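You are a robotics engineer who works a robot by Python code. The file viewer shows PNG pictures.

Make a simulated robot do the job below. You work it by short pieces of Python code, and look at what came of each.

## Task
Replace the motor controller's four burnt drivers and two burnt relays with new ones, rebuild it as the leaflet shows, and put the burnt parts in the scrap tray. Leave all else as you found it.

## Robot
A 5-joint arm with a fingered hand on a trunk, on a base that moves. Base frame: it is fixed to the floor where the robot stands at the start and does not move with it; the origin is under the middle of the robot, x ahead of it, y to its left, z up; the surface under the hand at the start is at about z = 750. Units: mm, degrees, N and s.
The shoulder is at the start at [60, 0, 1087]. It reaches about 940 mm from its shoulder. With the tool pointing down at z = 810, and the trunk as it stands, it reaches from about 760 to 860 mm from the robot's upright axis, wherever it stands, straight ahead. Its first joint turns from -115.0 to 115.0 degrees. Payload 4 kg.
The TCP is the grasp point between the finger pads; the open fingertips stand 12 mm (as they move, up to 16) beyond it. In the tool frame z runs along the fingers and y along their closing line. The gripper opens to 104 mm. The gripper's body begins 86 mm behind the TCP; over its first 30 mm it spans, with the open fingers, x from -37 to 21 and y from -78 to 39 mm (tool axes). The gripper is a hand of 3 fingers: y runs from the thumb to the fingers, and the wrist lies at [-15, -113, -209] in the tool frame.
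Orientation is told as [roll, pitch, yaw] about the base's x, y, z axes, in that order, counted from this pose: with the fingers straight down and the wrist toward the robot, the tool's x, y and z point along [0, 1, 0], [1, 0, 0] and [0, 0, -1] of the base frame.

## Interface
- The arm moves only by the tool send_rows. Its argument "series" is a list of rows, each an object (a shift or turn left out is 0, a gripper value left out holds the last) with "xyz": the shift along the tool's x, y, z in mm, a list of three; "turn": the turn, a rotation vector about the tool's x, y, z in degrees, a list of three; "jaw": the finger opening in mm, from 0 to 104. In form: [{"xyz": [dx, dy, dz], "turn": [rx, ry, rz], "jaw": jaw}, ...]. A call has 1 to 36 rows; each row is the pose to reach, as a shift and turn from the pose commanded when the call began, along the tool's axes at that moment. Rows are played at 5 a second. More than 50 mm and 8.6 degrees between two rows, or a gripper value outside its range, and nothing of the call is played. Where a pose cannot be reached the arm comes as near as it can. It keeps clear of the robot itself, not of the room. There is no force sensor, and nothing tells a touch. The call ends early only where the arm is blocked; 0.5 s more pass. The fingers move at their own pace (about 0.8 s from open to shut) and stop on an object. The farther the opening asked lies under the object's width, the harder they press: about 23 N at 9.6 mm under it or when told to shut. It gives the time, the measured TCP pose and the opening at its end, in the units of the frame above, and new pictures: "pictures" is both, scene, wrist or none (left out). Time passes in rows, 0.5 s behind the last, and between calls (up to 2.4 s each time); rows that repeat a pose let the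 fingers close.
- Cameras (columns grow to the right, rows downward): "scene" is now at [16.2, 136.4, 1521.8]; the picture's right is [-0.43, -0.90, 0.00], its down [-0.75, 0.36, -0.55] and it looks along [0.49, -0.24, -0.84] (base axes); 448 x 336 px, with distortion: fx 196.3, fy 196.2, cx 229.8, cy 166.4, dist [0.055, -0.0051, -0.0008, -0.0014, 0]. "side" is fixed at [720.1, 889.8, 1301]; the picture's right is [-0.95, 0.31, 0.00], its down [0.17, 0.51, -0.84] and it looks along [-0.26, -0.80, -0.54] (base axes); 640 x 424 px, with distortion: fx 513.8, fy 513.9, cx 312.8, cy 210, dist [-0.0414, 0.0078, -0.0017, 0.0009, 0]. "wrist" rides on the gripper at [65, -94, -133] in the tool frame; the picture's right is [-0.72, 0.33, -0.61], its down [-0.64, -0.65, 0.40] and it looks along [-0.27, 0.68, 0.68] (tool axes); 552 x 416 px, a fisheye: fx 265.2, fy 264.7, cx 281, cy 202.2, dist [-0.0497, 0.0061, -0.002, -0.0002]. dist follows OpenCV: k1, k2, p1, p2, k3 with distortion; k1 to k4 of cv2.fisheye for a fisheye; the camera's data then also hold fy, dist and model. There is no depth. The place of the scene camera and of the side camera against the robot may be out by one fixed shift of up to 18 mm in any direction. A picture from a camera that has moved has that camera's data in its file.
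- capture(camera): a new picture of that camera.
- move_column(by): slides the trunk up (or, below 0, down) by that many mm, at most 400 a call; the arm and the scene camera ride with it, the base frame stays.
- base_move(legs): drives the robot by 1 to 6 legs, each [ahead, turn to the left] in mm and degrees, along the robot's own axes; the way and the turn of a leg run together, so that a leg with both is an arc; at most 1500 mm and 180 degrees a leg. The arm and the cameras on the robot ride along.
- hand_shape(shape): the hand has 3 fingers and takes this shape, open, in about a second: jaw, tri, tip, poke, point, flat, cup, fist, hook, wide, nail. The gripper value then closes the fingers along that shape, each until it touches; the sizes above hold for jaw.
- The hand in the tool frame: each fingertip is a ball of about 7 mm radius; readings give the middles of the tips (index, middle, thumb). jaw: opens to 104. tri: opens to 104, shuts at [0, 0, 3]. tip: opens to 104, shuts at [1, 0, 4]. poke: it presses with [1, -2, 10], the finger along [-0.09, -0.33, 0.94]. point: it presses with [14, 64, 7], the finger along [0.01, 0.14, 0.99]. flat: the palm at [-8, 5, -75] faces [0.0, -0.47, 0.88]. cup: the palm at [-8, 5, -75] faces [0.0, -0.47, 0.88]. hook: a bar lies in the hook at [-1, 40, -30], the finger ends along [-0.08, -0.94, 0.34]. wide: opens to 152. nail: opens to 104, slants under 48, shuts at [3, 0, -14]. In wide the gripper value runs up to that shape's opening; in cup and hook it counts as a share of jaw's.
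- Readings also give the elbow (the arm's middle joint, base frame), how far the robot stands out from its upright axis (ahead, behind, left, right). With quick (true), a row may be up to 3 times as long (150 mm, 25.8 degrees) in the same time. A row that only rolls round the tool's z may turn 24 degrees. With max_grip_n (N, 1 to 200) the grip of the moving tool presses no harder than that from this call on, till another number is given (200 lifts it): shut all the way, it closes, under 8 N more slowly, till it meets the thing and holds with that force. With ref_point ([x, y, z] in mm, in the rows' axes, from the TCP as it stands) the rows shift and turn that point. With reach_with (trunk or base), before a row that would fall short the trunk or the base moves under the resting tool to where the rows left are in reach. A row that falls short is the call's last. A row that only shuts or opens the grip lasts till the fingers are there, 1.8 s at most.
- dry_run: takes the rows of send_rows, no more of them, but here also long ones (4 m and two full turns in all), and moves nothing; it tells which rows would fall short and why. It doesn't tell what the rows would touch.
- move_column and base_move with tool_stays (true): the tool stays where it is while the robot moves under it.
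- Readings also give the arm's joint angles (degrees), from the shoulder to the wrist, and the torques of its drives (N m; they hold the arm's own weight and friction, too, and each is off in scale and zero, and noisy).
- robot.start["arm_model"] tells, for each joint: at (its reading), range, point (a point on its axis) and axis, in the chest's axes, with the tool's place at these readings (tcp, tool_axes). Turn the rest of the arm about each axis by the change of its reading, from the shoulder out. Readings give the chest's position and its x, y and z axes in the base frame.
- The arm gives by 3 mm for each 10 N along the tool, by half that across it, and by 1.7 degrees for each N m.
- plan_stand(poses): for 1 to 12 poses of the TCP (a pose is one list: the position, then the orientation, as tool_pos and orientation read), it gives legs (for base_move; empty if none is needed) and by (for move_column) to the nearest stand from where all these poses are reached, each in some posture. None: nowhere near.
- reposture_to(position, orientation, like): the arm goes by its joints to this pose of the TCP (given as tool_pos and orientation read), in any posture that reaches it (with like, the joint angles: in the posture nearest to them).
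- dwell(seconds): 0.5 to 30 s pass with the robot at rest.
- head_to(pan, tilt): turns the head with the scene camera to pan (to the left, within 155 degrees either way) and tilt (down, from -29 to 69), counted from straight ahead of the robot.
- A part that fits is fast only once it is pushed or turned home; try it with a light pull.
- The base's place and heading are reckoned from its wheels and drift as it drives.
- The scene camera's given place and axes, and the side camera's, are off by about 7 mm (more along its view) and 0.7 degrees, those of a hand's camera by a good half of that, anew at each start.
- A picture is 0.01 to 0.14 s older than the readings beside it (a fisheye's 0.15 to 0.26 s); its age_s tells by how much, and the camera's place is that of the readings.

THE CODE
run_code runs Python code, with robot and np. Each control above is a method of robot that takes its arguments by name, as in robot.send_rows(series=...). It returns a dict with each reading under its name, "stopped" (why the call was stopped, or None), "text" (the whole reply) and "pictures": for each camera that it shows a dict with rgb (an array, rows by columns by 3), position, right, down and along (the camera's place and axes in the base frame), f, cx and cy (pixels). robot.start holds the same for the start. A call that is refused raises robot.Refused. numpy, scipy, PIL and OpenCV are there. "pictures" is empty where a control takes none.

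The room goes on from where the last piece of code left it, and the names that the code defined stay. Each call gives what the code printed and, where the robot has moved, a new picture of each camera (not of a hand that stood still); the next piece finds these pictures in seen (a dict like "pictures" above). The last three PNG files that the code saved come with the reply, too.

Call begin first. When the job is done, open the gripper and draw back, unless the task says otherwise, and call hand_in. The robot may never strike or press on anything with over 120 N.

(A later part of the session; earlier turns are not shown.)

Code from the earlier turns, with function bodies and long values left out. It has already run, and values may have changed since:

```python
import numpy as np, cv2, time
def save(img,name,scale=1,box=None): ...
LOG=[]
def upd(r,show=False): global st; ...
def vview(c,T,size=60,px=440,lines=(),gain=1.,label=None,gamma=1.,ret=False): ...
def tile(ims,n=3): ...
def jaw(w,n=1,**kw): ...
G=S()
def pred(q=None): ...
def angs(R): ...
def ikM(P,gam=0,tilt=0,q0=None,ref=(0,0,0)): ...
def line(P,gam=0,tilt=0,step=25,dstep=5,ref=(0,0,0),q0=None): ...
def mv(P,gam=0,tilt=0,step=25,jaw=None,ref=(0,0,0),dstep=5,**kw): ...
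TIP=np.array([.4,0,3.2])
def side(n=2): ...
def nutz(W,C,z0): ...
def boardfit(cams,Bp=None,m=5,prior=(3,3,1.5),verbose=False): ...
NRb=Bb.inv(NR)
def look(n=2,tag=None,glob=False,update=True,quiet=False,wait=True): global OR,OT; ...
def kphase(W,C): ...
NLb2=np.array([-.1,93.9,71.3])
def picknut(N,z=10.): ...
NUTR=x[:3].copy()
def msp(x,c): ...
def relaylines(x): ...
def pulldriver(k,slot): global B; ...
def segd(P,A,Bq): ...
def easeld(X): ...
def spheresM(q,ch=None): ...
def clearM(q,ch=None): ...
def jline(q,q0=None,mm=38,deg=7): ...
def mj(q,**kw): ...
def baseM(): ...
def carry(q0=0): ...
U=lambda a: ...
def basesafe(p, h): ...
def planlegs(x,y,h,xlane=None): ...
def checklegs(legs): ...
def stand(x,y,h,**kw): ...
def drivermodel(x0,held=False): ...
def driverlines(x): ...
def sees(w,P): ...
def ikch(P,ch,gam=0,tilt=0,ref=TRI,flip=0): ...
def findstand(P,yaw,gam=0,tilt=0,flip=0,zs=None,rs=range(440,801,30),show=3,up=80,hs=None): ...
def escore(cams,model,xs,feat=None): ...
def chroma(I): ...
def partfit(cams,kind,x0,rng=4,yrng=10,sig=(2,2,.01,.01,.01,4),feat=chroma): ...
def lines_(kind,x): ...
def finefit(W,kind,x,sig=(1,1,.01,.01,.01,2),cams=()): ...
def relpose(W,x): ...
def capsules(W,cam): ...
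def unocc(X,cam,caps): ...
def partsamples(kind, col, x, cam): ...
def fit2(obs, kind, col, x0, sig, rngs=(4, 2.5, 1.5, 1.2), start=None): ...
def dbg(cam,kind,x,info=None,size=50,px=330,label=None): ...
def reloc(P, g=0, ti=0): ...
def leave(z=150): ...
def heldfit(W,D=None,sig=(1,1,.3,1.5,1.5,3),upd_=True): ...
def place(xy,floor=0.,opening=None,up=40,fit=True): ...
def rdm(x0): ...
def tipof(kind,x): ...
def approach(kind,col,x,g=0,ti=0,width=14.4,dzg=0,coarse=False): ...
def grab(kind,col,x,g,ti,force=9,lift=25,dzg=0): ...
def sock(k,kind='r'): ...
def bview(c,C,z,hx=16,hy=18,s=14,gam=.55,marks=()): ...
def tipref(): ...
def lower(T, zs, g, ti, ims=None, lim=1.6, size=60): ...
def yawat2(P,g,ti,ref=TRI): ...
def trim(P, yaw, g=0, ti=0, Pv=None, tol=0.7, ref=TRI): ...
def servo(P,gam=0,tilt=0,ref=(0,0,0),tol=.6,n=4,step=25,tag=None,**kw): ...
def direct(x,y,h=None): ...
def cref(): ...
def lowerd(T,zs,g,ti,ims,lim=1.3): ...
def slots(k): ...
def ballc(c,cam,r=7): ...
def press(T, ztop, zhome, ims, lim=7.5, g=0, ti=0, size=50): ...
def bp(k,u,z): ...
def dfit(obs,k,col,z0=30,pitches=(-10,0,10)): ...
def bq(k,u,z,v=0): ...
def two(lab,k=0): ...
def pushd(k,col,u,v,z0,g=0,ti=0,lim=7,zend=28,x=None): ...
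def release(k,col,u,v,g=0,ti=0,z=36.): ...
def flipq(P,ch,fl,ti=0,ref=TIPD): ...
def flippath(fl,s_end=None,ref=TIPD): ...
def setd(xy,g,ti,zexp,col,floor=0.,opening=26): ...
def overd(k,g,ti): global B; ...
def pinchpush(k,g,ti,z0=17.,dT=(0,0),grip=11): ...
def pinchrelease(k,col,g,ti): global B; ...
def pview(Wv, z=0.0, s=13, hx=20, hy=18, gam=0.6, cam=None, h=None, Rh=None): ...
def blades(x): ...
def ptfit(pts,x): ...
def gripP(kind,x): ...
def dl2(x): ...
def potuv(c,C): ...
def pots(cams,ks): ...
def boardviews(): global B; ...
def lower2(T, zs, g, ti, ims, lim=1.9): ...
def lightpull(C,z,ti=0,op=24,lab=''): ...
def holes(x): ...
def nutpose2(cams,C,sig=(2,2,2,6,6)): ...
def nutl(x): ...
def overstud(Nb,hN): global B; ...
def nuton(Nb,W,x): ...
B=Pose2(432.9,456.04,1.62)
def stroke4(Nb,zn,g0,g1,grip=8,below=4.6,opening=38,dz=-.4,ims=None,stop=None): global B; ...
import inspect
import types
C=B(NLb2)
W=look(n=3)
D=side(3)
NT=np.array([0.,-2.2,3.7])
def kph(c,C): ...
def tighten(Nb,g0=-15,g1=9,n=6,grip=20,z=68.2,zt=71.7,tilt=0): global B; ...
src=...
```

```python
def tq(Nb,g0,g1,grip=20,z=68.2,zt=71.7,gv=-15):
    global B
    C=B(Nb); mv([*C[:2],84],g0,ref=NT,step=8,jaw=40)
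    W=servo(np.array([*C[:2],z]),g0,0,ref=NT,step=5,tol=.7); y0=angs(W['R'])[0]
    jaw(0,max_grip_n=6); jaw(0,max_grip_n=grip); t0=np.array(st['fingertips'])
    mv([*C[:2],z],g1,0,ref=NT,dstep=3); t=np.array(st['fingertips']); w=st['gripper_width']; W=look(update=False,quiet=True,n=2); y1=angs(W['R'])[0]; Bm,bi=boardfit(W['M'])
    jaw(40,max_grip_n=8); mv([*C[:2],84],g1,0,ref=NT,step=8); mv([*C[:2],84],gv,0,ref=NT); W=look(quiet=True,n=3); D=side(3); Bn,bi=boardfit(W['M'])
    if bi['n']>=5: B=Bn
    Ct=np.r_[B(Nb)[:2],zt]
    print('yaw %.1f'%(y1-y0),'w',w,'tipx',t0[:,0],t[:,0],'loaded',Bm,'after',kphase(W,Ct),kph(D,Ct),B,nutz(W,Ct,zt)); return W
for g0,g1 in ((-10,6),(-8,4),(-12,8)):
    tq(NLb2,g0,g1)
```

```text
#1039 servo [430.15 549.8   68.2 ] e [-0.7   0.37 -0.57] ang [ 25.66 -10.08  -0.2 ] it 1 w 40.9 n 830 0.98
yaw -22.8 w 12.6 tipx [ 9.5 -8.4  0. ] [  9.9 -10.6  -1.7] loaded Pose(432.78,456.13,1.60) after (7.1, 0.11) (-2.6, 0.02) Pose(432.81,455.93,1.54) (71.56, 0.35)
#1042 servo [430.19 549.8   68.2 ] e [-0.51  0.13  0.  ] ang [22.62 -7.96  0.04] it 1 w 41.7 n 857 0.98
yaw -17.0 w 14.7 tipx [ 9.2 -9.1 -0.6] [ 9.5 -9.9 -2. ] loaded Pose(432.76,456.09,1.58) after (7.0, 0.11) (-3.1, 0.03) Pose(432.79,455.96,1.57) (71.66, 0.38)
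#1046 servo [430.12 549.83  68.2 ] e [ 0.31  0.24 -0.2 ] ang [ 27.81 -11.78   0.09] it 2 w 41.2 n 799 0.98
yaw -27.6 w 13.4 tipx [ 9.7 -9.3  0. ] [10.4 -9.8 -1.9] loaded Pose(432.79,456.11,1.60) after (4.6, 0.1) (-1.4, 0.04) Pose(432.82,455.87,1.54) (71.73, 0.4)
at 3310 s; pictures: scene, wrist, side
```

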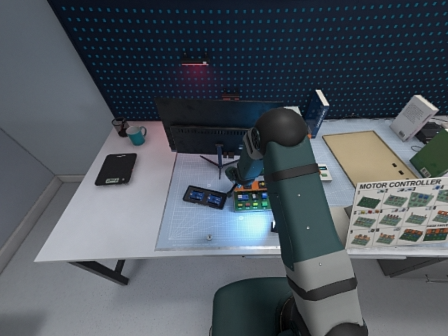

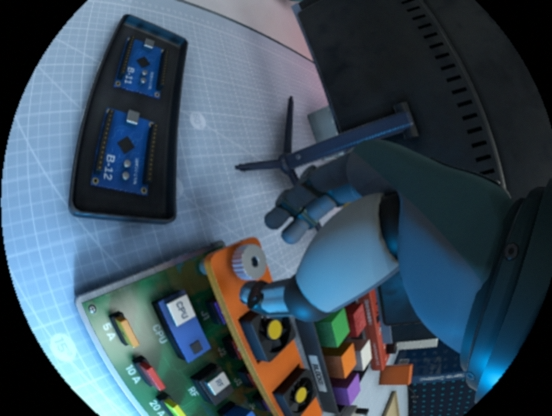

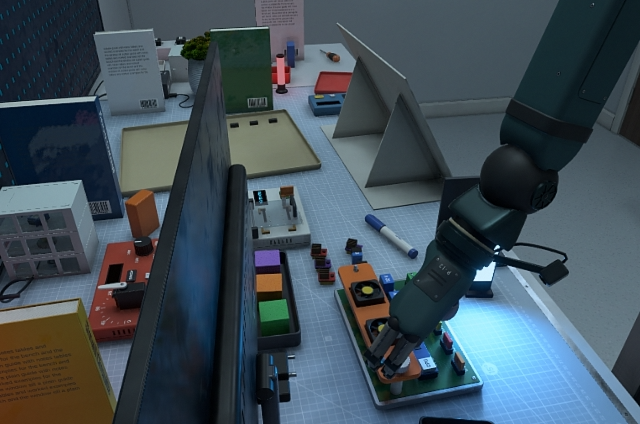

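```python
for k in range(560,680):
    l=LOG[k]
    if l.get('shape')=='tri': print(k,l['time'],l['tool_pos'],l['orientation'],l['gripper_width'],l['fingertips'],l['joint torques'][-2:])
print()
for k in range(len(LOG)-45,len(LOG)):
    l=LOG[k]
    if l.get('shape')=='tri': print(k,l['time'],l['tool_pos'],l['orientation'],l['gripper_width'],l['fingertips'],l['joint torques'][-2:])
```

```text
-8.5, 13.7, 3.3], [0.1, -18.2, 3.5]] [-0.35, 0.15]
600 874.4 [481.1, 502.2, 821.3] [5.1, 0.1, -7.5] 16.6 [[7.9, 13.8, 2.9], [-8.0, 14.0, 4.0], [1.3, -18.1, 3.2]] [-0.61, 0.22]
601 875.0 [481.1, 502.1, 821.3] [5.1, 0.1, -7.6] 16.6 [[7.9, 13.8, 2.9], [-8.0, 14.0, 4.0], [1.3, -18.1, 3.2]] [-0.7, 0.17]
602 875.8 [482.5, 501.1, 820.8] [1.0, 0.4, -1.8] 16.5 [[7.9, 13.8, 2.9], [-7.2, 13.3, 3.1], [2.5, -17.7, 2.6]] [-0.98, 0.22]
603 876.3 [482.4, 501.0, 820.9] [1.0, 0.4, -1.8] 15.7 [[8.3, 13.5, 3.0], [-7.2, 13.3, 3.1], [2.5, -17.7, 2.6]] [-1.06, 0.24]
604 877.0 [482.2, 500.9, 821.0] [-2.8, 0.2, 3.7] 15.2 [[8.8, 14.0, 4.1], [-7.3, 12.7, 4.1], [2.9, -17.7, 2.4]] [-0.83, 0.12]
605 877.5 [482.2, 500.9, 821.0] [-2.8, 0.1, 3.7] 15.2 [[8.8, 14.0, 4.1], [-7.3, 12.7, 4.1], [2.9, -17.7, 2.4]] [-0.72, 0.13]
606 878.2 [481.1, 501.6, 821.2] [-5.5, 0.2, 7.9] 15.2 [[8.8, 14.0, 4.1], [-7.3, 12.7, 4.1], [1.7, -18.2, 1.7]] [-0.8, 0.16]
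607 878.7 [481.1, 501.7, 821.2] [-5.8, 0.1, 8.0] 15.2 [[8.8, 14.0, 4.1], [-7.3, 12.7, 4.1], [1.7, -18.2, 1.7]] [-0.71, 0.14]
608 879.4 [481.2, 501.9, 821.1] [-8.5, 0.3, 12.0] 15.2 [[9.4, 13.1, 3.1], [-7.3, 12.7, 4.1], [1.7, -18.2, 1.7]] [-1.14, 0.15]
609 879.9 [481.3, 502.1, 821.1] [-8.6, 0.3, 12.1] 15.1 [[9.4, 13.1, 3.1], [-7.3, 12.7, 4.1], [-0.4, -17.6, 3.2]] [-1.15, 0.12]
610 880.5 [482.4, 503.2, 822.0] [-11.7, -0.1, 16.1] 15.1 [[9.4, 13.1, 3.1], [-7.3, 12.7, 4.1], [-0.4, -17.6, 3.2]] [-0.7, 0.05]
611 881.0 [482.5, 503.3, 822.0] [-11.7, 0.0, 16.1] 15.1 [[9.4, 13.1, 3.1], [-7.3, 12.7, 4.1], [-0.4, -17.6, 3.2]] [-0.81, 0.09]
612 881.9 [482.5, 503.6, 822.2] [-14.7, 0.0, 20.0] 15.1 [[9.4, 13.1, 3.1], [-7.3, 12.7, 4.1], [-0.4, -17.6, 3.2]] [-1.11, 0.09]
613 882.4 [480.3, 503.5, 820.1] [-14.6, 0.0, 20.1] 15.2 [[8.1, 12.9, 3.0], [-7.3, 12.7, 4.1], [-0.4, -17.6, 3.2]] [-1.16, 0.1]
614 883.6 [482.8, 504.8, 820.8] [-14.9, -0.1, 20.2] 38.3 [[9.2, 25.8, 3.8], [-9.4, 26.3, 3.9], [-0.2, -27.4, 3.4]] [-0.69, 0.13]
615 884.1 [482.8, 504.6, 820.8] [-14.9, -0.1, 20.2] 38.2 [[9.2, 25.8, 3.8], [-9.4, 26.3, 3.9], [-0.2, -27.4, 3.4]] [-0.61, 0.12]
616 885.8 [479.2, 502.4, 863.5] [0.0, 0.2, -0.4] 38.2 [[9.2, 25.8, 3.8], [-9.4, 26.3, 3.9], [-0.2, -27.4, 3.4]] [-0.56, 0.08]

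2639 3263.8 [475.9, 462.7, 820.6] [0.8, -0.1, -2.2] 15.5 [[8.8, 11.8, 4.1], [-9.3, 12.2, 2.8], [-1.9, -17.9, 3.5]] [-1.35, 0.29]
2640 3264.3 [475.7, 462.4, 820.6] [0.8, -0.1, -2.2] 15.5 [[8.8, 11.8, 4.1], [-9.3, 12.2, 2.8], [-0.8, -17.8, 2.9]] [-1.33, 0.29]
2641 3265.1 [475.5, 462.3, 820.8] [5.1, -0.1, -8.1] 15.4 [[8.9, 13.1, 4.2], [-8.4, 13.4, 2.9], [-0.8, -17.8, 2.9]] [-0.98, 0.34]
2642 3265.6 [475.5, 462.3, 820.8] [5.1, -0.1, -8.1] 15.4 [[8.9, 13.1, 4.2], [-8.4, 13.4, 2.9], [0.7, -18.0, 1.5]] [-1.05, 0.34]
2643 3266.2 [475.8, 463.3, 822.5] [8.9, -0.1, -13.5] 15.4 [[8.9, 13.1, 4.2], [-8.4, 13.4, 2.9], [0.7, -18.0, 1.5]] [-1.21, 0.36]
2644 3266.7 [475.8, 463.2, 822.4] [8.8, -0.1, -13.5] 15.4 [[8.9, 13.1, 4.2], [-8.4, 13.4, 2.9], [0.7, -18.0, 1.5]] [-0.97, 0.29]
2645 3268.0 [475.3, 461.7, 821.6] [9.0, 0.0, -13.7] 40.9 [[9.4, 26.6, 3.9], [-9.1, 26.8, 2.7], [-0.1, -29.0, 3.3]] [-0.66, 0.12]
2646 3268.8 [476.8, 462.2, 837.1] [9.0, 0.0, -13.7] 40.9 [[9.4, 26.6, 3.9], [-9.1, 26.8, 2.7], [0.3, -28.1, 2.9]] [-0.56, 0.1]
2647 3271.1 [476.1, 464.0, 837.4] [-14.8, -0.2, 19.3] 40.9 [[9.4, 26.6, 3.9], [-9.1, 26.8, 2.7], [0.3, -28.1, 2.9]] [-0.62, 0.08]
2648 3271.6 [476.2, 464.0, 837.2] [-14.8, -0.2, 19.4] 40.9 [[9.4, 26.6, 3.9], [-9.1, 26.8, 2.7], [0.3, -28.1, 2.9]] [-0.6, 0.15]
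2649 3272.3 [474.7, 463.7, 836.2] [-10.1, 0.3, 13.4] 40.9 [[9.4, 26.6, 3.9], [-9.1, 26.8, 2.7], [0.3, -28.1, 2.9]] [-0.54, 0.1]
2650 3273.4 [474.6, 463.8, 822.1] [-10.1, 0.3, 13.4] 40.9 [[9.4, 26.6, 3.9], [-9.1, 26.8, 2.7], [0.3, -28.1, 2.9]] [-0.71, 0.14]
2651 3273.9 [474.9, 463.8, 822.4] [-10.1, 0.3, 13.4] 40.9 [[9.4, 26.6, 3.9], [-9.1, 26.8, 2.7], [0.3, -28.1, 2.9]] [-0.62, 0.14]
2652 3275.4 [475.4, 464.8, 821.1] [-10.0, 0.0, 13.5] 15.2 [[9.3, 13.3, 5.5], [-8.9, 13.3, 4.3], [0.1, -20.4, 3.0]] [-0.45, 0.09]
2653 3276.1 [475.4, 464.8, 820.6] [-10.0, 0.0, 13.5] 14.4 [[9.5, 11.3, 3.9], [-8.4, 13.2, 3.9], [0.0, -19.5, 2.8]] [-0.25, 0.08]
2654 3278.6 [476.7, 464.4, 821.9] [5.9, -0.3, -9.4] 12.6 [[9.9, 10.0, 4.8], [-10.6, 13.2, 4.2], [-1.7, -17.7, 2.9]] [-0.8, 0.1]
2655 3279.1 [476.8, 464.1, 822.0] [5.9, -0.3, -9.4] 12.5 [[8.7, 10.8, 4.1], [-10.6, 13.2, 4.2], [-1.7, -18.7, 3.1]] [-0.85, 0.11]
2656 3280.3 [476.6, 461.0, 820.4] [6.0, -0.2, -9.6] 41.6 [[9.0, 27.4, 4.4], [-8.8, 28.0, 3.4], [0.7, -27.8, 2.3]] [-0.65, 0.09]
2657 3281.1 [477.6, 461.8, 836.1] [6.0, -0.2, -9.6] 41.7 [[9.0, 27.4, 4.4], [-7.6, 26.9, 4.1], [0.7, -27.8, 2.3]] [-0.56, 0.1]
2658 3283.1 [475.7, 465.1, 837.4] [-15.2, -0.2, 19.9] 41.7 [[9.0, 27.4, 4.4], [-7.6, 26.9, 4.1], [0.7, -27.8, 2.3]] [-0.58, 0.1]
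2659 3283.6 [476.0, 465.0, 837.3] [-15.2, -0.2, 19.8] 41.7 [[9.0, 27.4, 4.4], [-7.6, 26.9, 4.1], [0.7, -27.8, 2.3]] [-0.64, 0.14]
2660 3284.6 [476.1, 464.6, 837.9] [-7.9, -0.1, 10.2] 41.7 [[9.0, 27.4, 4.4], [-7.6, 26.9, 4.1], [0.7, -27.8, 2.3]] [-0.68, 0.11]
2661 3285.7 [473.8, 464.2, 821.4] [-7.9, 0.0, 10.3] 41.7 [[9.0, 27.4, 4.4], [-7.6, 26.9, 4.1], [0.7, -27.8, 2.3]] [-0.7, 0.1]
2662 3286.2 [474.0, 464.2, 821.8] [-7.9, -0.1, 10.3] 41.7 [[9.0, 27.4, 4.4], [-7.6, 26.9, 4.1], [0.7, -27.8, 2.3]] [-0.62, 0.13]
2663 3288.5 [474.1, 463.8, 821.8] [-8.0, -0.1, 10.3] 20.2 [[9.1, 13.9, 3.7], [-7.7, 13.5, 3.2], [0.3, -19.2, 3.0]] [-0.34, 0.05]
2664 3289.2 [475.1, 463.1, 821.8] [-8.0, -0.1, 10.2] 16.2 [[9.2, 13.6, 4.1], [-9.1, 12.1, 3.9], [-0.6, -17.6, 2.9]] [-0.22, 0.13]
2665 3291.0 [475.3, 462.8, 822.0] [3.7, 0.2, -6.6] 14.7 [[9.5, 11.9, 3.2], [-9.9, 11.9, 4.4], [-2.0, -18.5, 3.7]] [-0.93, 0.17]
2666 3291.5 [476.2, 462.2, 821.6] [3.9, 0.1, -6.5] 14.8 [[9.5, 11.9, 3.2], [-9.5, 12.5, 2.6], [-1.3, -18.9, 2.9]] [-0.89, 0.14]
2667 3293.1 [476.7, 461.7, 821.7] [3.8, 0.2, -6.8] 41.2 [[8.9, 26.9, 4.3], [-9.3, 26.9, 3.8], [-0.1, -28.1, 3.0]] [-0.62, 0.11]
2668 3293.9 [474.4, 463.1, 837.7] [4.0, 0.2, -6.7] 41.2 [[8.9, 26.9, 4.3], [-9.3, 26.9, 3.8], [-0.1, -28.1, 3.0]] [-0.56, 0.12]
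2669 3295.8 [474.5, 464.0, 837.7] [-14.7, 0.1, 19.4] 41.2 [[8.9, 26.9, 4.3], [-9.3, 26.9, 3.8], [-0.1, -28.1, 3.0]] [-0.64, 0.09]
2670 3296.3 [474.5, 464.8, 837.9] [-14.8, 0.2, 19.6] 41.2 [[8.9, 26.9, 4.3], [-9.3, 26.9, 3.8], [-0.1, -28.1, 3.0]] [-0.63, 0.13]
2671 3296.8 [476.1, 465.0, 838.1] [-12.2, 0.1, 16.1] 41.2 [[8.9, 26.9, 4.3], [-9.3, 26.9, 3.8], [-0.1, -28.1, 3.0]] [-0.54, 0.14]
2672 3297.9 [474.3, 464.8, 822.0] [-12.2, 0.2, 16.1] 41.2 [[8.9, 26.9, 4.3], [-9.3, 26.9, 3.8], [-0.1, -28.1, 3.0]] [-0.69, 0.12]
2673 3298.4 [474.6, 464.4, 823.6] [-12.3, 0.2, 16.1] 41.2 [[8.9, 26.9, 4.3], [-9.3, 26.9, 3.8], [-0.1, -28.1, 3.0]] [-0.62, 0.11]
2674 3299.0 [475.6, 464.1, 822.5] [-11.8, 0.1, 15.6] 41.2 [[8.9, 26.9, 4.3], [-9.3, 26.9, 3.8], [-0.1, -28.1, 3.0]] [-0.7, 0.15]
2675 3299.5 [475.6, 464.0, 822.8] [-11.8, 0.1, 15.5] 41.2 [[8.9, 26.9, 4.3], [-9.3, 26.9, 3.8], [-0.1, -28.1, 3.0]] [-0.62, 0.12]
2676 3301.2 [475.9, 464.2, 822.6] [-11.8, 0.1, 15.6] 20.6 [[8.9, 13.2, 2.5], [-8.0, 13.3, 4.2], [0.0, -21.4, 2.3]] [-0.56, 0.11]
2677 3301.9 [475.6, 464.3, 822.8] [-11.8, 0.0, 15.6] 15.3 [[9.7, 12.4, 4.8], [-9.3, 12.0, 4.0], [0.0, -19.0, 2.7]] [-0.65, 0.12]
2678 3304.7 [475.9, 463.6, 822.8] [7.9, -0.3, -12.1] 13.4 [[10.4, 9.9, 3.8], [-9.8, 12.1, 4.7], [-1.9, -19.4, 2.7]] [-0.66, 0.15]
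2679 3305.2 [476.0, 463.6, 822.9] [7.9, -0.3, -12.2] 13.5 [[7.5, 10.6, 3.7], [-9.8, 12.1, 4.7], [-0.9, -18.8, 3.0]] [-0.62, 0.15]
2680 3306.6 [475.2, 463.3, 821.3] [8.1, -0.1, -12.3] 41.0 [[7.9, 27.5, 4.1], [-8.4, 26.8, 3.9], [0.0, -28.1, 2.9]] [-0.65, 0.12]
2681 3307.5 [476.7, 462.1, 836.2] [8.1, -0.1, -12.3] 40.9 [[7.6, 27.3, 4.0], [-8.4, 26.8, 3.9], [0.0, -28.1, 2.9]] [-0.59, 0.12]
2682 3309.6 [475.7, 464.5, 836.8] [-15.2, 0.1, 20.0] 40.9 [[7.4, 28.7, 4.5], [-8.4, 26.8, 3.9], [0.0, -28.1, 2.9]] [-0.57, 0.13]
2683 3310.1 [475.8, 464.7, 836.9] [-15.1, 0.1, 20.0] 40.9 [[7.4, 28.7, 4.5], [-8.4, 26.8, 3.9], [0.0, -28.1, 2.9]] [-0.59, 0.16]
at 3310 s; pictures: none, as the robot has not moved
```

```python
C=B(NLb2); mv([*C[:2],100],-15,ref=NT,step=8)
upd(robot.hand_shape(shape='tip')); jaw(38,max_grip_n=8)
mv([*C[:2],90],-36,ref=TIP); look(quiet=True); mv([*C[:2],76],-36,ref=TIP,step=7); look(quiet=True)
ims=[]
for i in range(3): stroke4(NLb2,71.8,-36,-36,ims=ims,stop=99)
W=look(quiet=True,n=6); D=side(6)
save(tile([vview(W['M'],[*C[:2],66],50,450,gamma=.75),vview(D,[*C[:2],66],50,450,gamma=.75)],2),'a.png')
```

```text
z 71.91 0.2 knurl (4.4, 0.14) Pose(432.82,455.76,1.55) 8 | stop
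z 71.85 0.24 knurl (4.2, 0.13) Pose(432.77,455.64,1.52) 8 | stop
z 72.06 0.26 knurl (4.3, 0.13) Pose(432.79,455.70,1.51) 8 | stop
at 3321 s; pictures: scene, wrist, side, a.png
```

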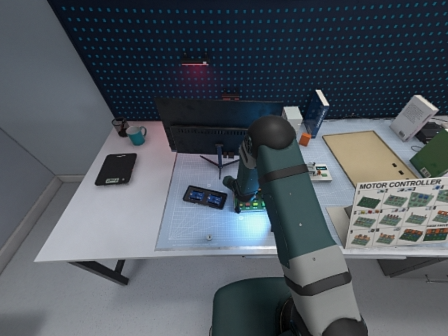

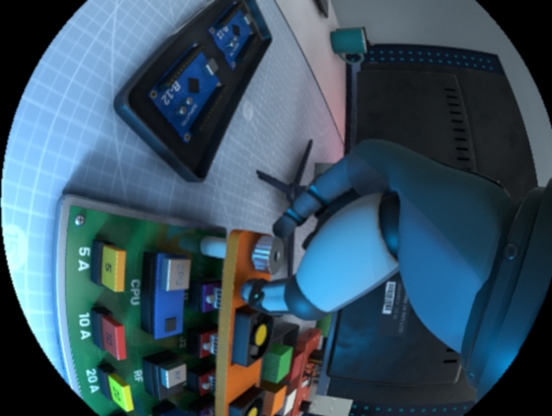

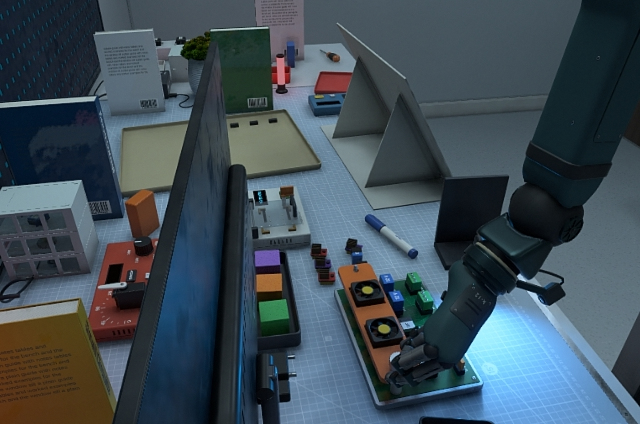

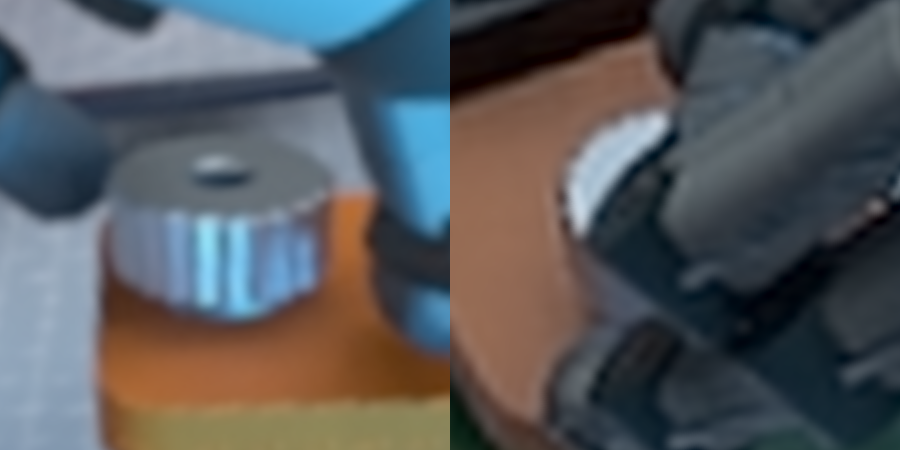

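```python
C=B(NLb2); mv([*C[:2],100],-36,ref=TIP,step=8); mv([*C[:2],110],0,ref=TIP)
print(NUTR,baseM())
qs=line([*NUTR[:2],110],0,0,ref=TIP); print([clearM(q) for q in qs]); print(qs[-1],ikM([*NUTR[:2],10],0,0,ref=TIP))
Cr=B(NRb)
for g in (-36,-32,-20,0,20,40,45):
    q=ikM([*Cr[:2],68],g,0,ref=TIP); print(g,q.round(1),clearM(q),angs(pred(q)[1]))
```

```text
[199.45 673.01  13.33] [-168.38  428.27   -1.11]
[(104, 'monitor', 1), (125, 'monitor', 1), (146, 'monitor', 1), (167, 'monitor', 1), (175, 'lamp', 6), (183, 'lamp', 6), (190, 'lamp', 6), (198, 'lamp', 6), (206, 'lamp', 6), (215, 'lamp', 6), (226, 'lamp', 6)]
[-37.63  36.39   0.   141.68   0.   -35.03  -0.03] [-37.63  56.98   0.   132.93   0.   -46.86  -0.03]
-36 [  3.6  54.1   0.  117.1   0.  -40.9 -50.4] (14, 'lamp', 9) [ 33.05 -36.     0.  ]
-32 [  3.9  53.2   0.  116.1   0.  -36.7 -46.1] (25, 'lamp', 9) [ 29.93 -32.    -0.  ]
-20 [  5.   51.8   0.  112.9   0.  -26.  -31.2] (58, 'lamp', 9) [ 18.18 -20.    -0.  ]
0 [  7.2  51.5   0.  110.6   0.  -19.1  -0.1] (78, 'monitor', 1) [-8.47  0.    0.  ]
20 [  9.   52.8   0.  114.6   0.  -28.7  31.1] (77, 'lamp', 6) [-34.68  20.    -0.  ]
40 [  9.7  57.9   0.  119.1   0.  -49.3  54.3] (36, 'lamp', 6) [-51.46  40.    -0.  ]
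45 [  9.8  60.1   0.  119.5   0.  -55.2  58.9] (25, 'lamp', 6) [-54.25  45.    -0.  ]
at 3325 s; pictures: scene, wrist, side
```

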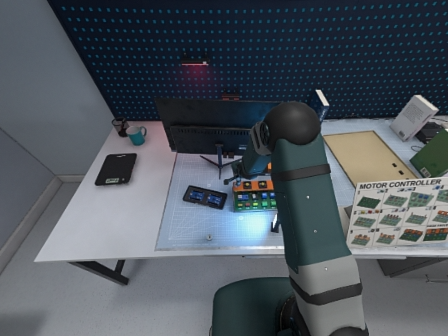

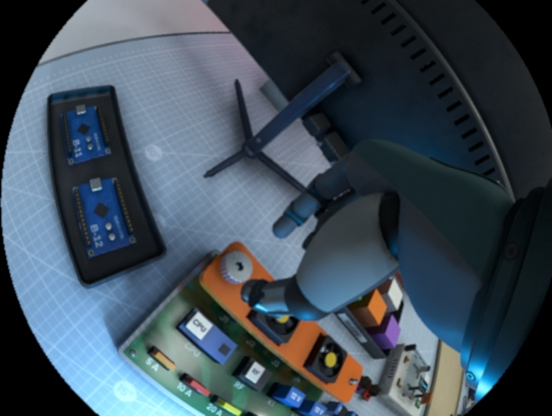

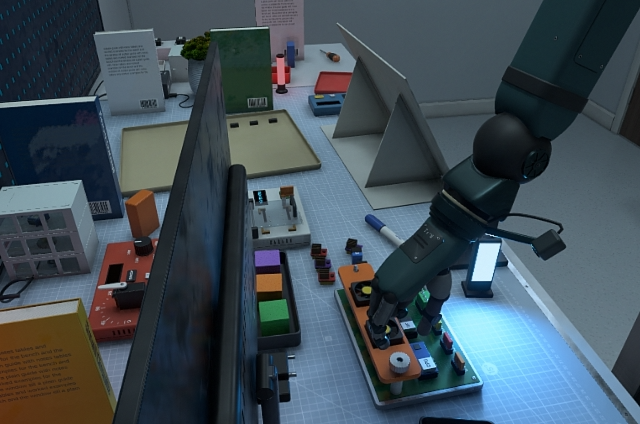

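```python
mv([*NUTR[:2],110],0,ref=TIP); look()
W,W2=picknut(NUTR)
x,info=nutpose2([W2['M']],W2['p']+W2['R']@np.array([0.6,-0.5,-0.3]),sig=(1.5,1.5,.7,3,3)); hN=W2['R'].T@(x[:3]-W2['p']); print(x,info,hN)
save(tile([vview(W['M'],[*NUTR[:2],10],60,450,gamma=.8),vview(W2['M'],x[:3],60,450,gamma=.8,lines=nutl(x))],2),'a.png')
```

```text
#1055 tool [199.54 673.86 112.97] ang [36.59  0.01  0.03] err [-0.15  1.17 -0.23] w 38.5 | n 632 0.099 0.97 [-0.52 -0.04 -0.03  0.04 -0.03  0.  ]
nut at [198.41 672.81  13.5 ] 0.2
#1060 servo [198.41 672.81  10.  ] e [ 0.7  -1.34 -0.72] ang [36.51 -0.19 -0.1 ] it 4 w 38.7 n 426 0.97
19.7 [[0.5, 14.7, 4.2], [-8.1, -3.0, -50.4], [-0.1, -18.8, 2.5]]
[197.11 673.29  33.96   2.35   4.09] {'n': 59, 'of': 76, 'med': 0.21, 'sd': array([0.49, 0.11, 0.62, 1.11, 0.73])} [ 1.53 -0.76 -0.71]
at 3340 s; pictures: scene, wrist, side, a.png
```

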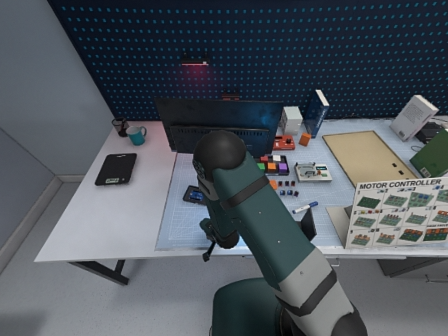

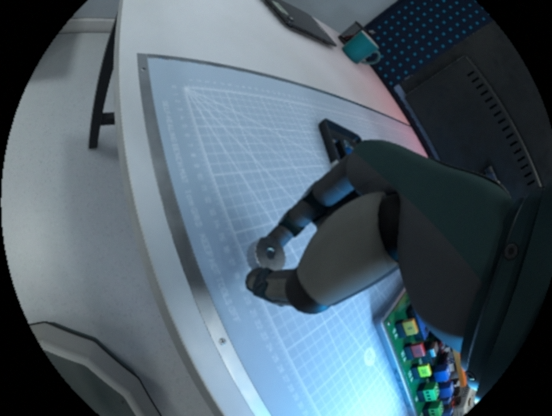

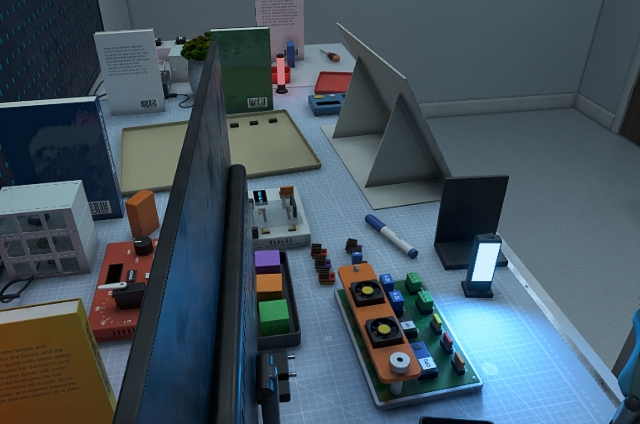

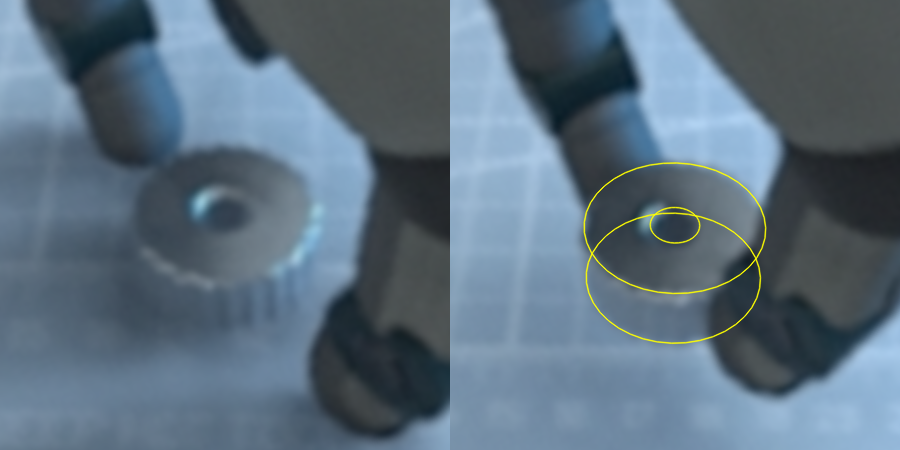

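```python
Cr=B(NRb); hN=np.array([1.0,-0.8,-0.5])
q1=line([198,673,105],0,0,ref=hN)[-1]; qs=line([*Cr[:2],105],0,0,ref=hN,q0=q1); cl=[clearM(q) for q in qs]; print(min(cl))
assert min(cl)[0]>25
W,x,Bn=overstud(NRb,hN)
```

```text
(72, 'lamp', 2)
Pose(432.71,456.16,1.65) {'n': 15, 'med': 0.09}
nut [434.64 362.89  88.25   1.47  -0.1 ] {'n': 124, 'of': 152, 'med': 0.12, 'sd': array([0.09, 0.12, 0.14, 0.57, 0.73])} h [ 1.93 -1.75 -1.07] 19.4
at 3348 s; pictures: scene, wrist, side, a.png
```

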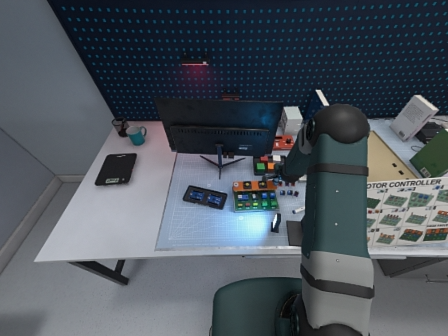

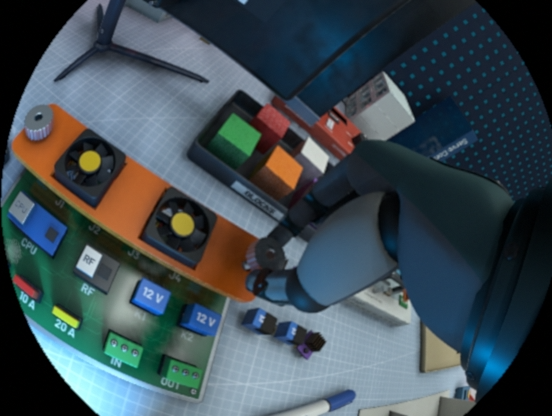

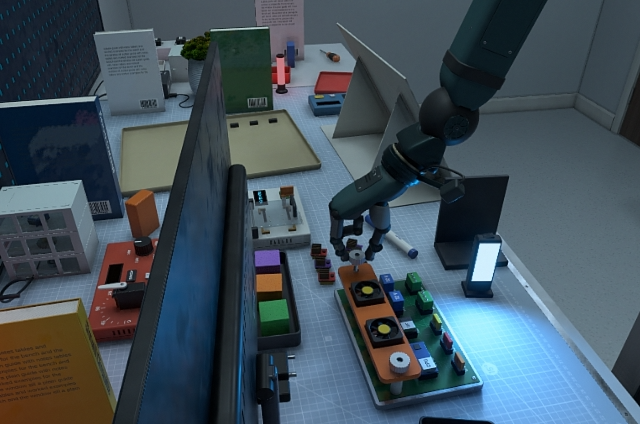

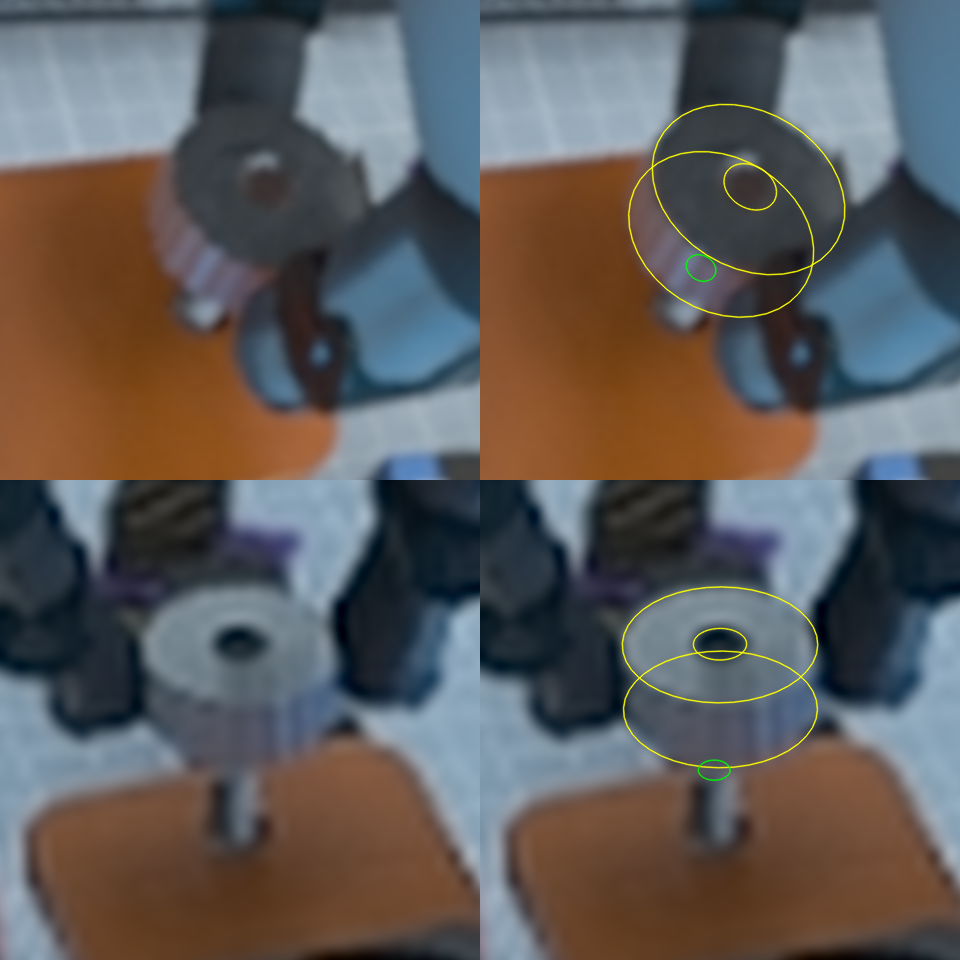

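```python
B=Bn
g,ti,hB,z,x=nuton(NRb,W,x)
```

```text
g,ti -0.887439178851314 -0.003924189652246626
#1064 servo [435.34 362.71  71.  ] e [ 0.27 -0.09 -0.12] ang [-7.01 -1.06  0.  ] it 1 w 19.4 n 1096 0.97
69.5 [ 0.25 -0.12  1.41] nut [ 0.47  0.36 84.81  1.72  1.83] 20.3 Pose(432.75,456.15,1.65) {'n': 16, 'med': 0.06}
at 3350 s; pictures: scene, wrist, side, a.png
```

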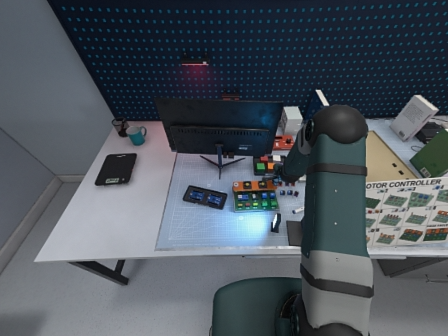

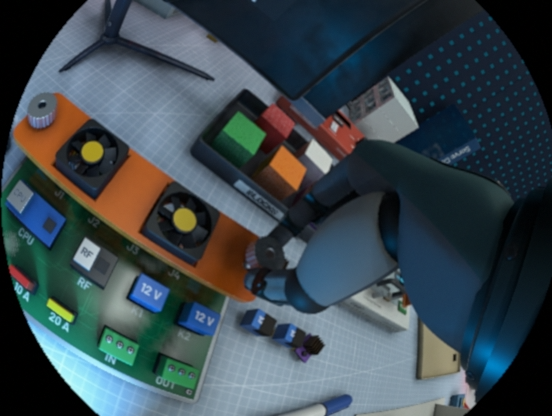

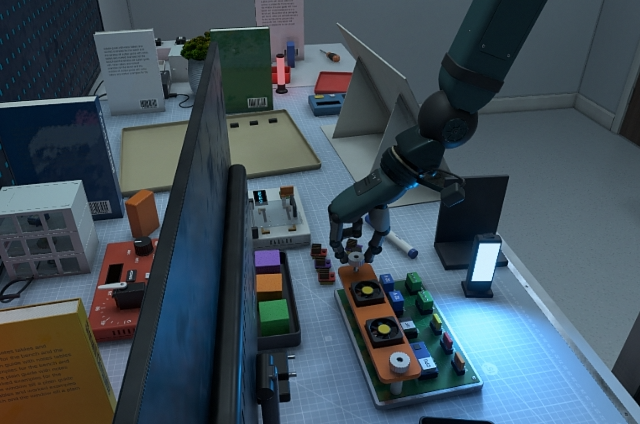

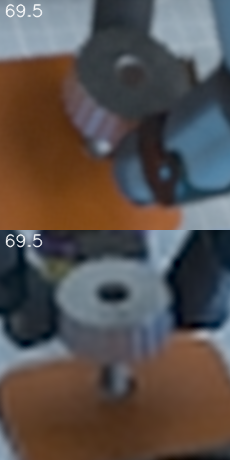

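```python
G.dp=G.dp-[0,0,.5]
hT=W['R'].T@(np.array([434.64,362.89,88.25])-W['p']); C=B(NRb); ims=[]
for z in (68.5,66.8,65,63.3,61.8,60.4):
    mv([*C[:2],z],g,ti,ref=hB,step=1.7); W1=look(update=False,quiet=True,n=2); D=side(2); e=W1['p']+W1['R']@hB-[*C[:2],z]; x,info=nutpose2([W1['M'],D],W1['p']+W1['R']@hT)
    print(z,e.round(2),'nut',np.r_[x[:2]-C[:2],x[2:]].round(2),st['gripper_width'],*boardfit(W1['M']))
    ims.append(np.vstack([vview(c,[*C[:2],70],50,230,gamma=.75,label=z) for c in (W1['M'],D)]))
    if e[2]>1.7 or np.hypot(x[3],x[4])>7: break
save(np.hstack(ims),'a.png')
```

```text
68.5 [-0.19  0.08  0.7 ] nut [-0.08  0.53 82.82  0.41  1.49] 18.8 Pose(432.75,456.15,1.63) {'n': 16, 'med': 0.06}
66.8 [-0.11  0.16  0.25] nut [ 0.05  0.37 80.3   1.68 -1.24] 18.8 Pose(432.76,456.13,1.64) {'n': 16, 'med': 0.05}
65 [-0.01 -0.72  0.32] nut [-0.05 -1.18 78.86  1.26  1.5 ] 19.8 Pose(432.77,456.11,1.63) {'n': 16, 'med': 0.06}
63.3 [ 0.24 -0.56  0.87] nut [ 0.4  -0.88 77.77  0.58  1.56] 19.8 Pose(432.79,456.11,1.62) {'n': 15, 'med': 0.06}
61.8 [ 0.4  -0.37  1.17] nut [ 0.58 -0.02 76.42  0.48 -0.02] 18.7 Pose(432.79,456.11,1.61) {'n': 15, 'med': 0.06}
60.4 [-0.04 -0.44  1.28] nut [ 0.49 -0.56 75.34  1.24 -0.18] 18.7 Pose(432.78,456.12,1.61) {'n': 15, 'med': 0.06}
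at 3357 s; pictures: scene, wrist, side, a.png
```

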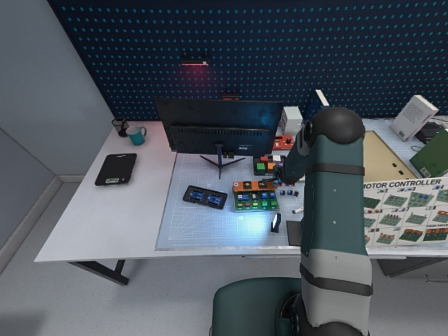

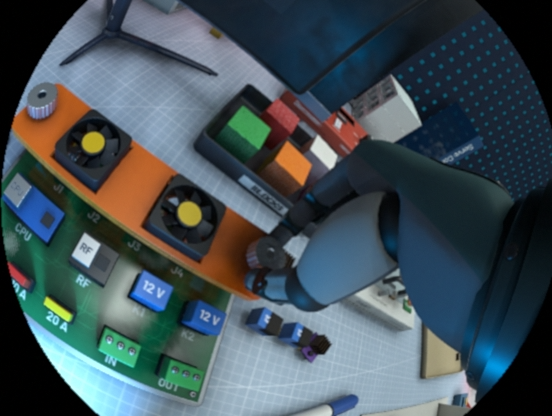

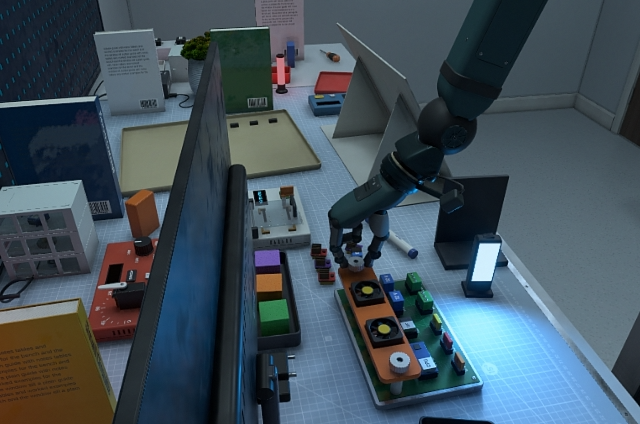

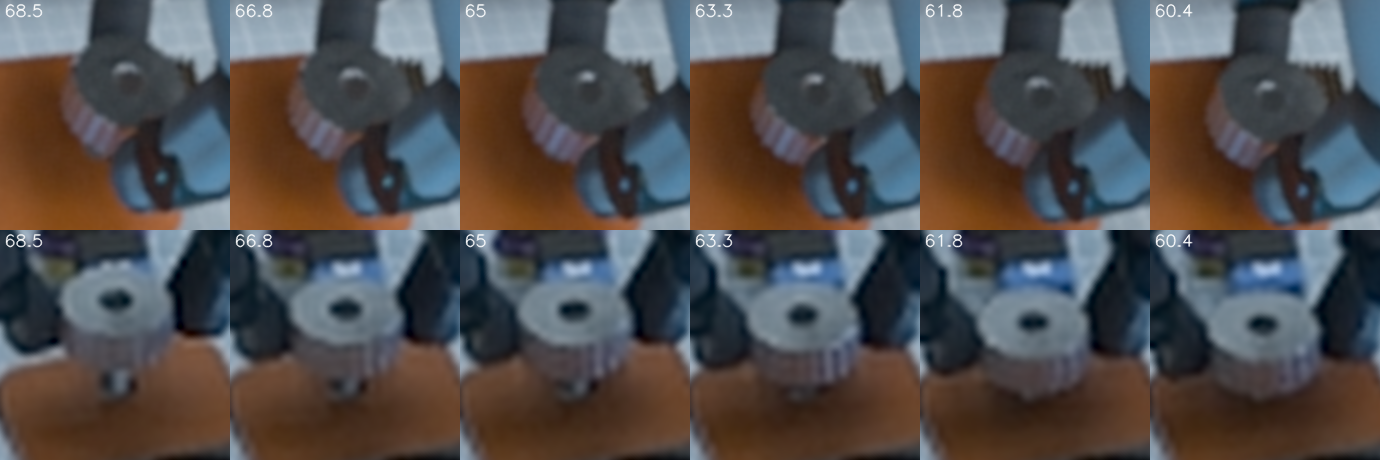

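```python
mv([*C[:2],61.2],g,ti,ref=hB,step=1.7); jaw(38,max_grip_n=8)
W1=look(quiet=True,n=3); D=side(3); x,info=nutpose2([W1['M'],D],[*C[:2],75.5]); print(np.r_[x[:2]-C[:2],x[2:]].round(2),info)
for gg in (-32,-30,-28): print(gg,clearM(ikM([*C[:2],70.5],gg,0,ref=TIP)))
import time; t0=time.time()
zn=x[2]; ims=[]
for i in range(3):
    zn,ok=stroke4(NRb,zn,-30,38,ims=ims,dz=-.25)
    if not ok: break
save(tile(ims,3),'a.png'); print(time.time()-t0)
```

```text
[ 0.58 -0.4  75.52  1.09  2.99] {'n': 137, 'of': 152, 'med': 0.24, 'sd': array([0.1 , 0.15, 0.18, 0.88, 0.68])}
-32 (28, 'lamp', 9)
-30 (33, 'lamp', 9)
-28 (39, 'lamp', 9)
z 75.77 0.25 knurl (-5.3, 0.1) Pose(433.26,455.96,1.61) 13 | w 19.6 18.9 tipx [-0.3  1.3] gap 34.4
z 75.65 0.18 knurl (2.0, 0.12) Pose(433.26,456.09,1.60) 13 | w 23.2 20.4 tipx [-0.5  0. ] gap 34.6
z 75.58 0.2 knurl (6.2, 0.11) Pose(433.32,456.17,1.59) 13 | w 19.1 17.5 tipx [0.7 0.5] gap 34.1
94.71205592155457
at 3396 s; pictures: scene, wrist, side, a.png
```

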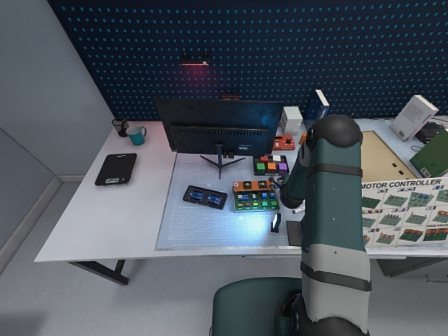

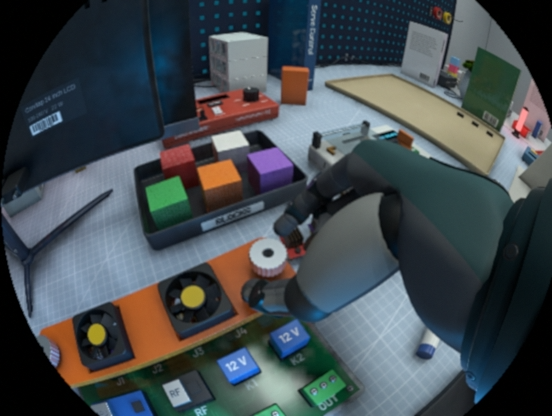

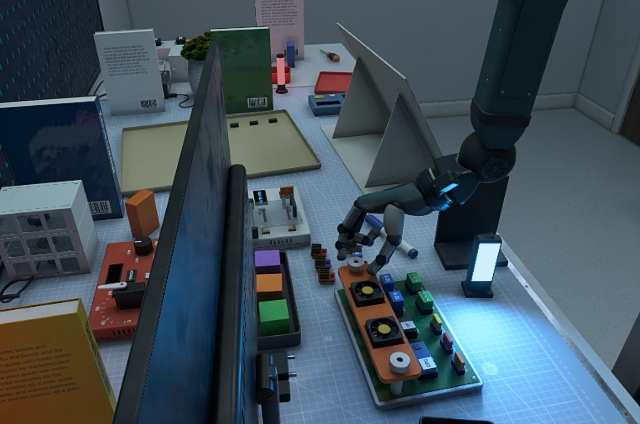

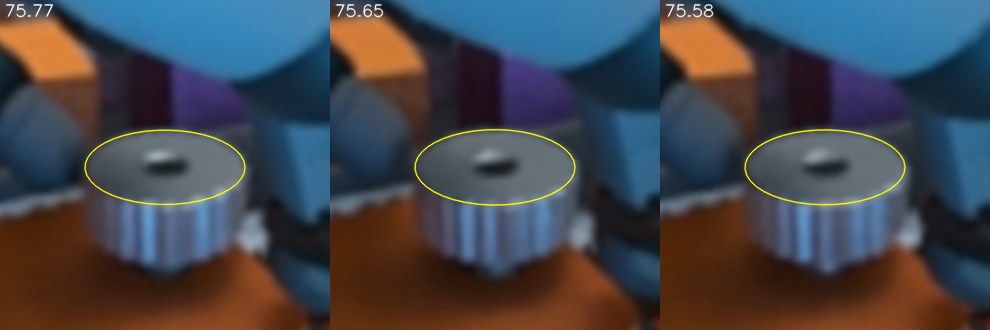

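```python
ims=[]; t0=time.time()
for i in range(10):
    zn,ok=stroke4(NRb,zn,-31,41,ims=ims,dz=-.25)
    if not ok: break
save(tile(ims,5),'a.png'); print(time.time()-t0)
```

```text
z 75.43 0.11 knurl (3.4, 0.11) Pose(433.33,456.14,1.54) 13 | w 23.3 22.5 tipx [ 0.9 -0.2] gap 34.0
z 75.03 0.22 knurl (0.9, 0.1) Pose(433.17,455.90,1.60) 13 | w 19.0 18.3 tipx [0.5 1. ] gap 35.2
z 74.94 0.23 knurl (2.3, 0.12) Pose(433.25,456.03,1.60) 13 | w 18.7 17.9 tipx [0.1 1.5] gap 33.6
z 74.71 0.24 knurl (-1.6, 0.11) Pose(433.24,455.98,1.59) 13 | w 22.7 22.6 tipx [0.6 1.2] gap 34.4
z 74.65 0.21 knurl (6.1, 0.1) Pose(433.25,456.12,1.58) 13 | w 19.9 21.8 tipx [0.8 1.5] gap 36.1
z 74.47 0.2 knurl (0.6, 0.1) Pose(433.38,456.25,1.57) 13 | w 22.6 21.5 tipx [1.2 0.1] gap 33.6
z 74.24 0.2 knurl (1.6, 0.1) Pose(433.28,456.13,1.57) 13 | w 19.6 19.6 tipx [0.4 0.4] gap 34.7
z 73.98 0.21 knurl (-1.5, 0.1) Pose(433.18,455.93,1.58) 13 | w 20.9 19.9 tipx [0.5 1.1] gap 34.7
z 73.92 0.21 knurl (2.0, 0.12) Pose(433.21,455.99,1.57) 13 | w 21.4 21.6 tipx [0.5 1. ] gap 35.2
z 73.81 0.21 knurl (-0.8, 0.11) Pose(433.42,456.19,1.55) 13 | w 19.5 18.3 tipx [ 0.  -0.5] gap 35.1
403.96056509017944
at 3522 s; pictures: scene, wrist, side, a.png
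```

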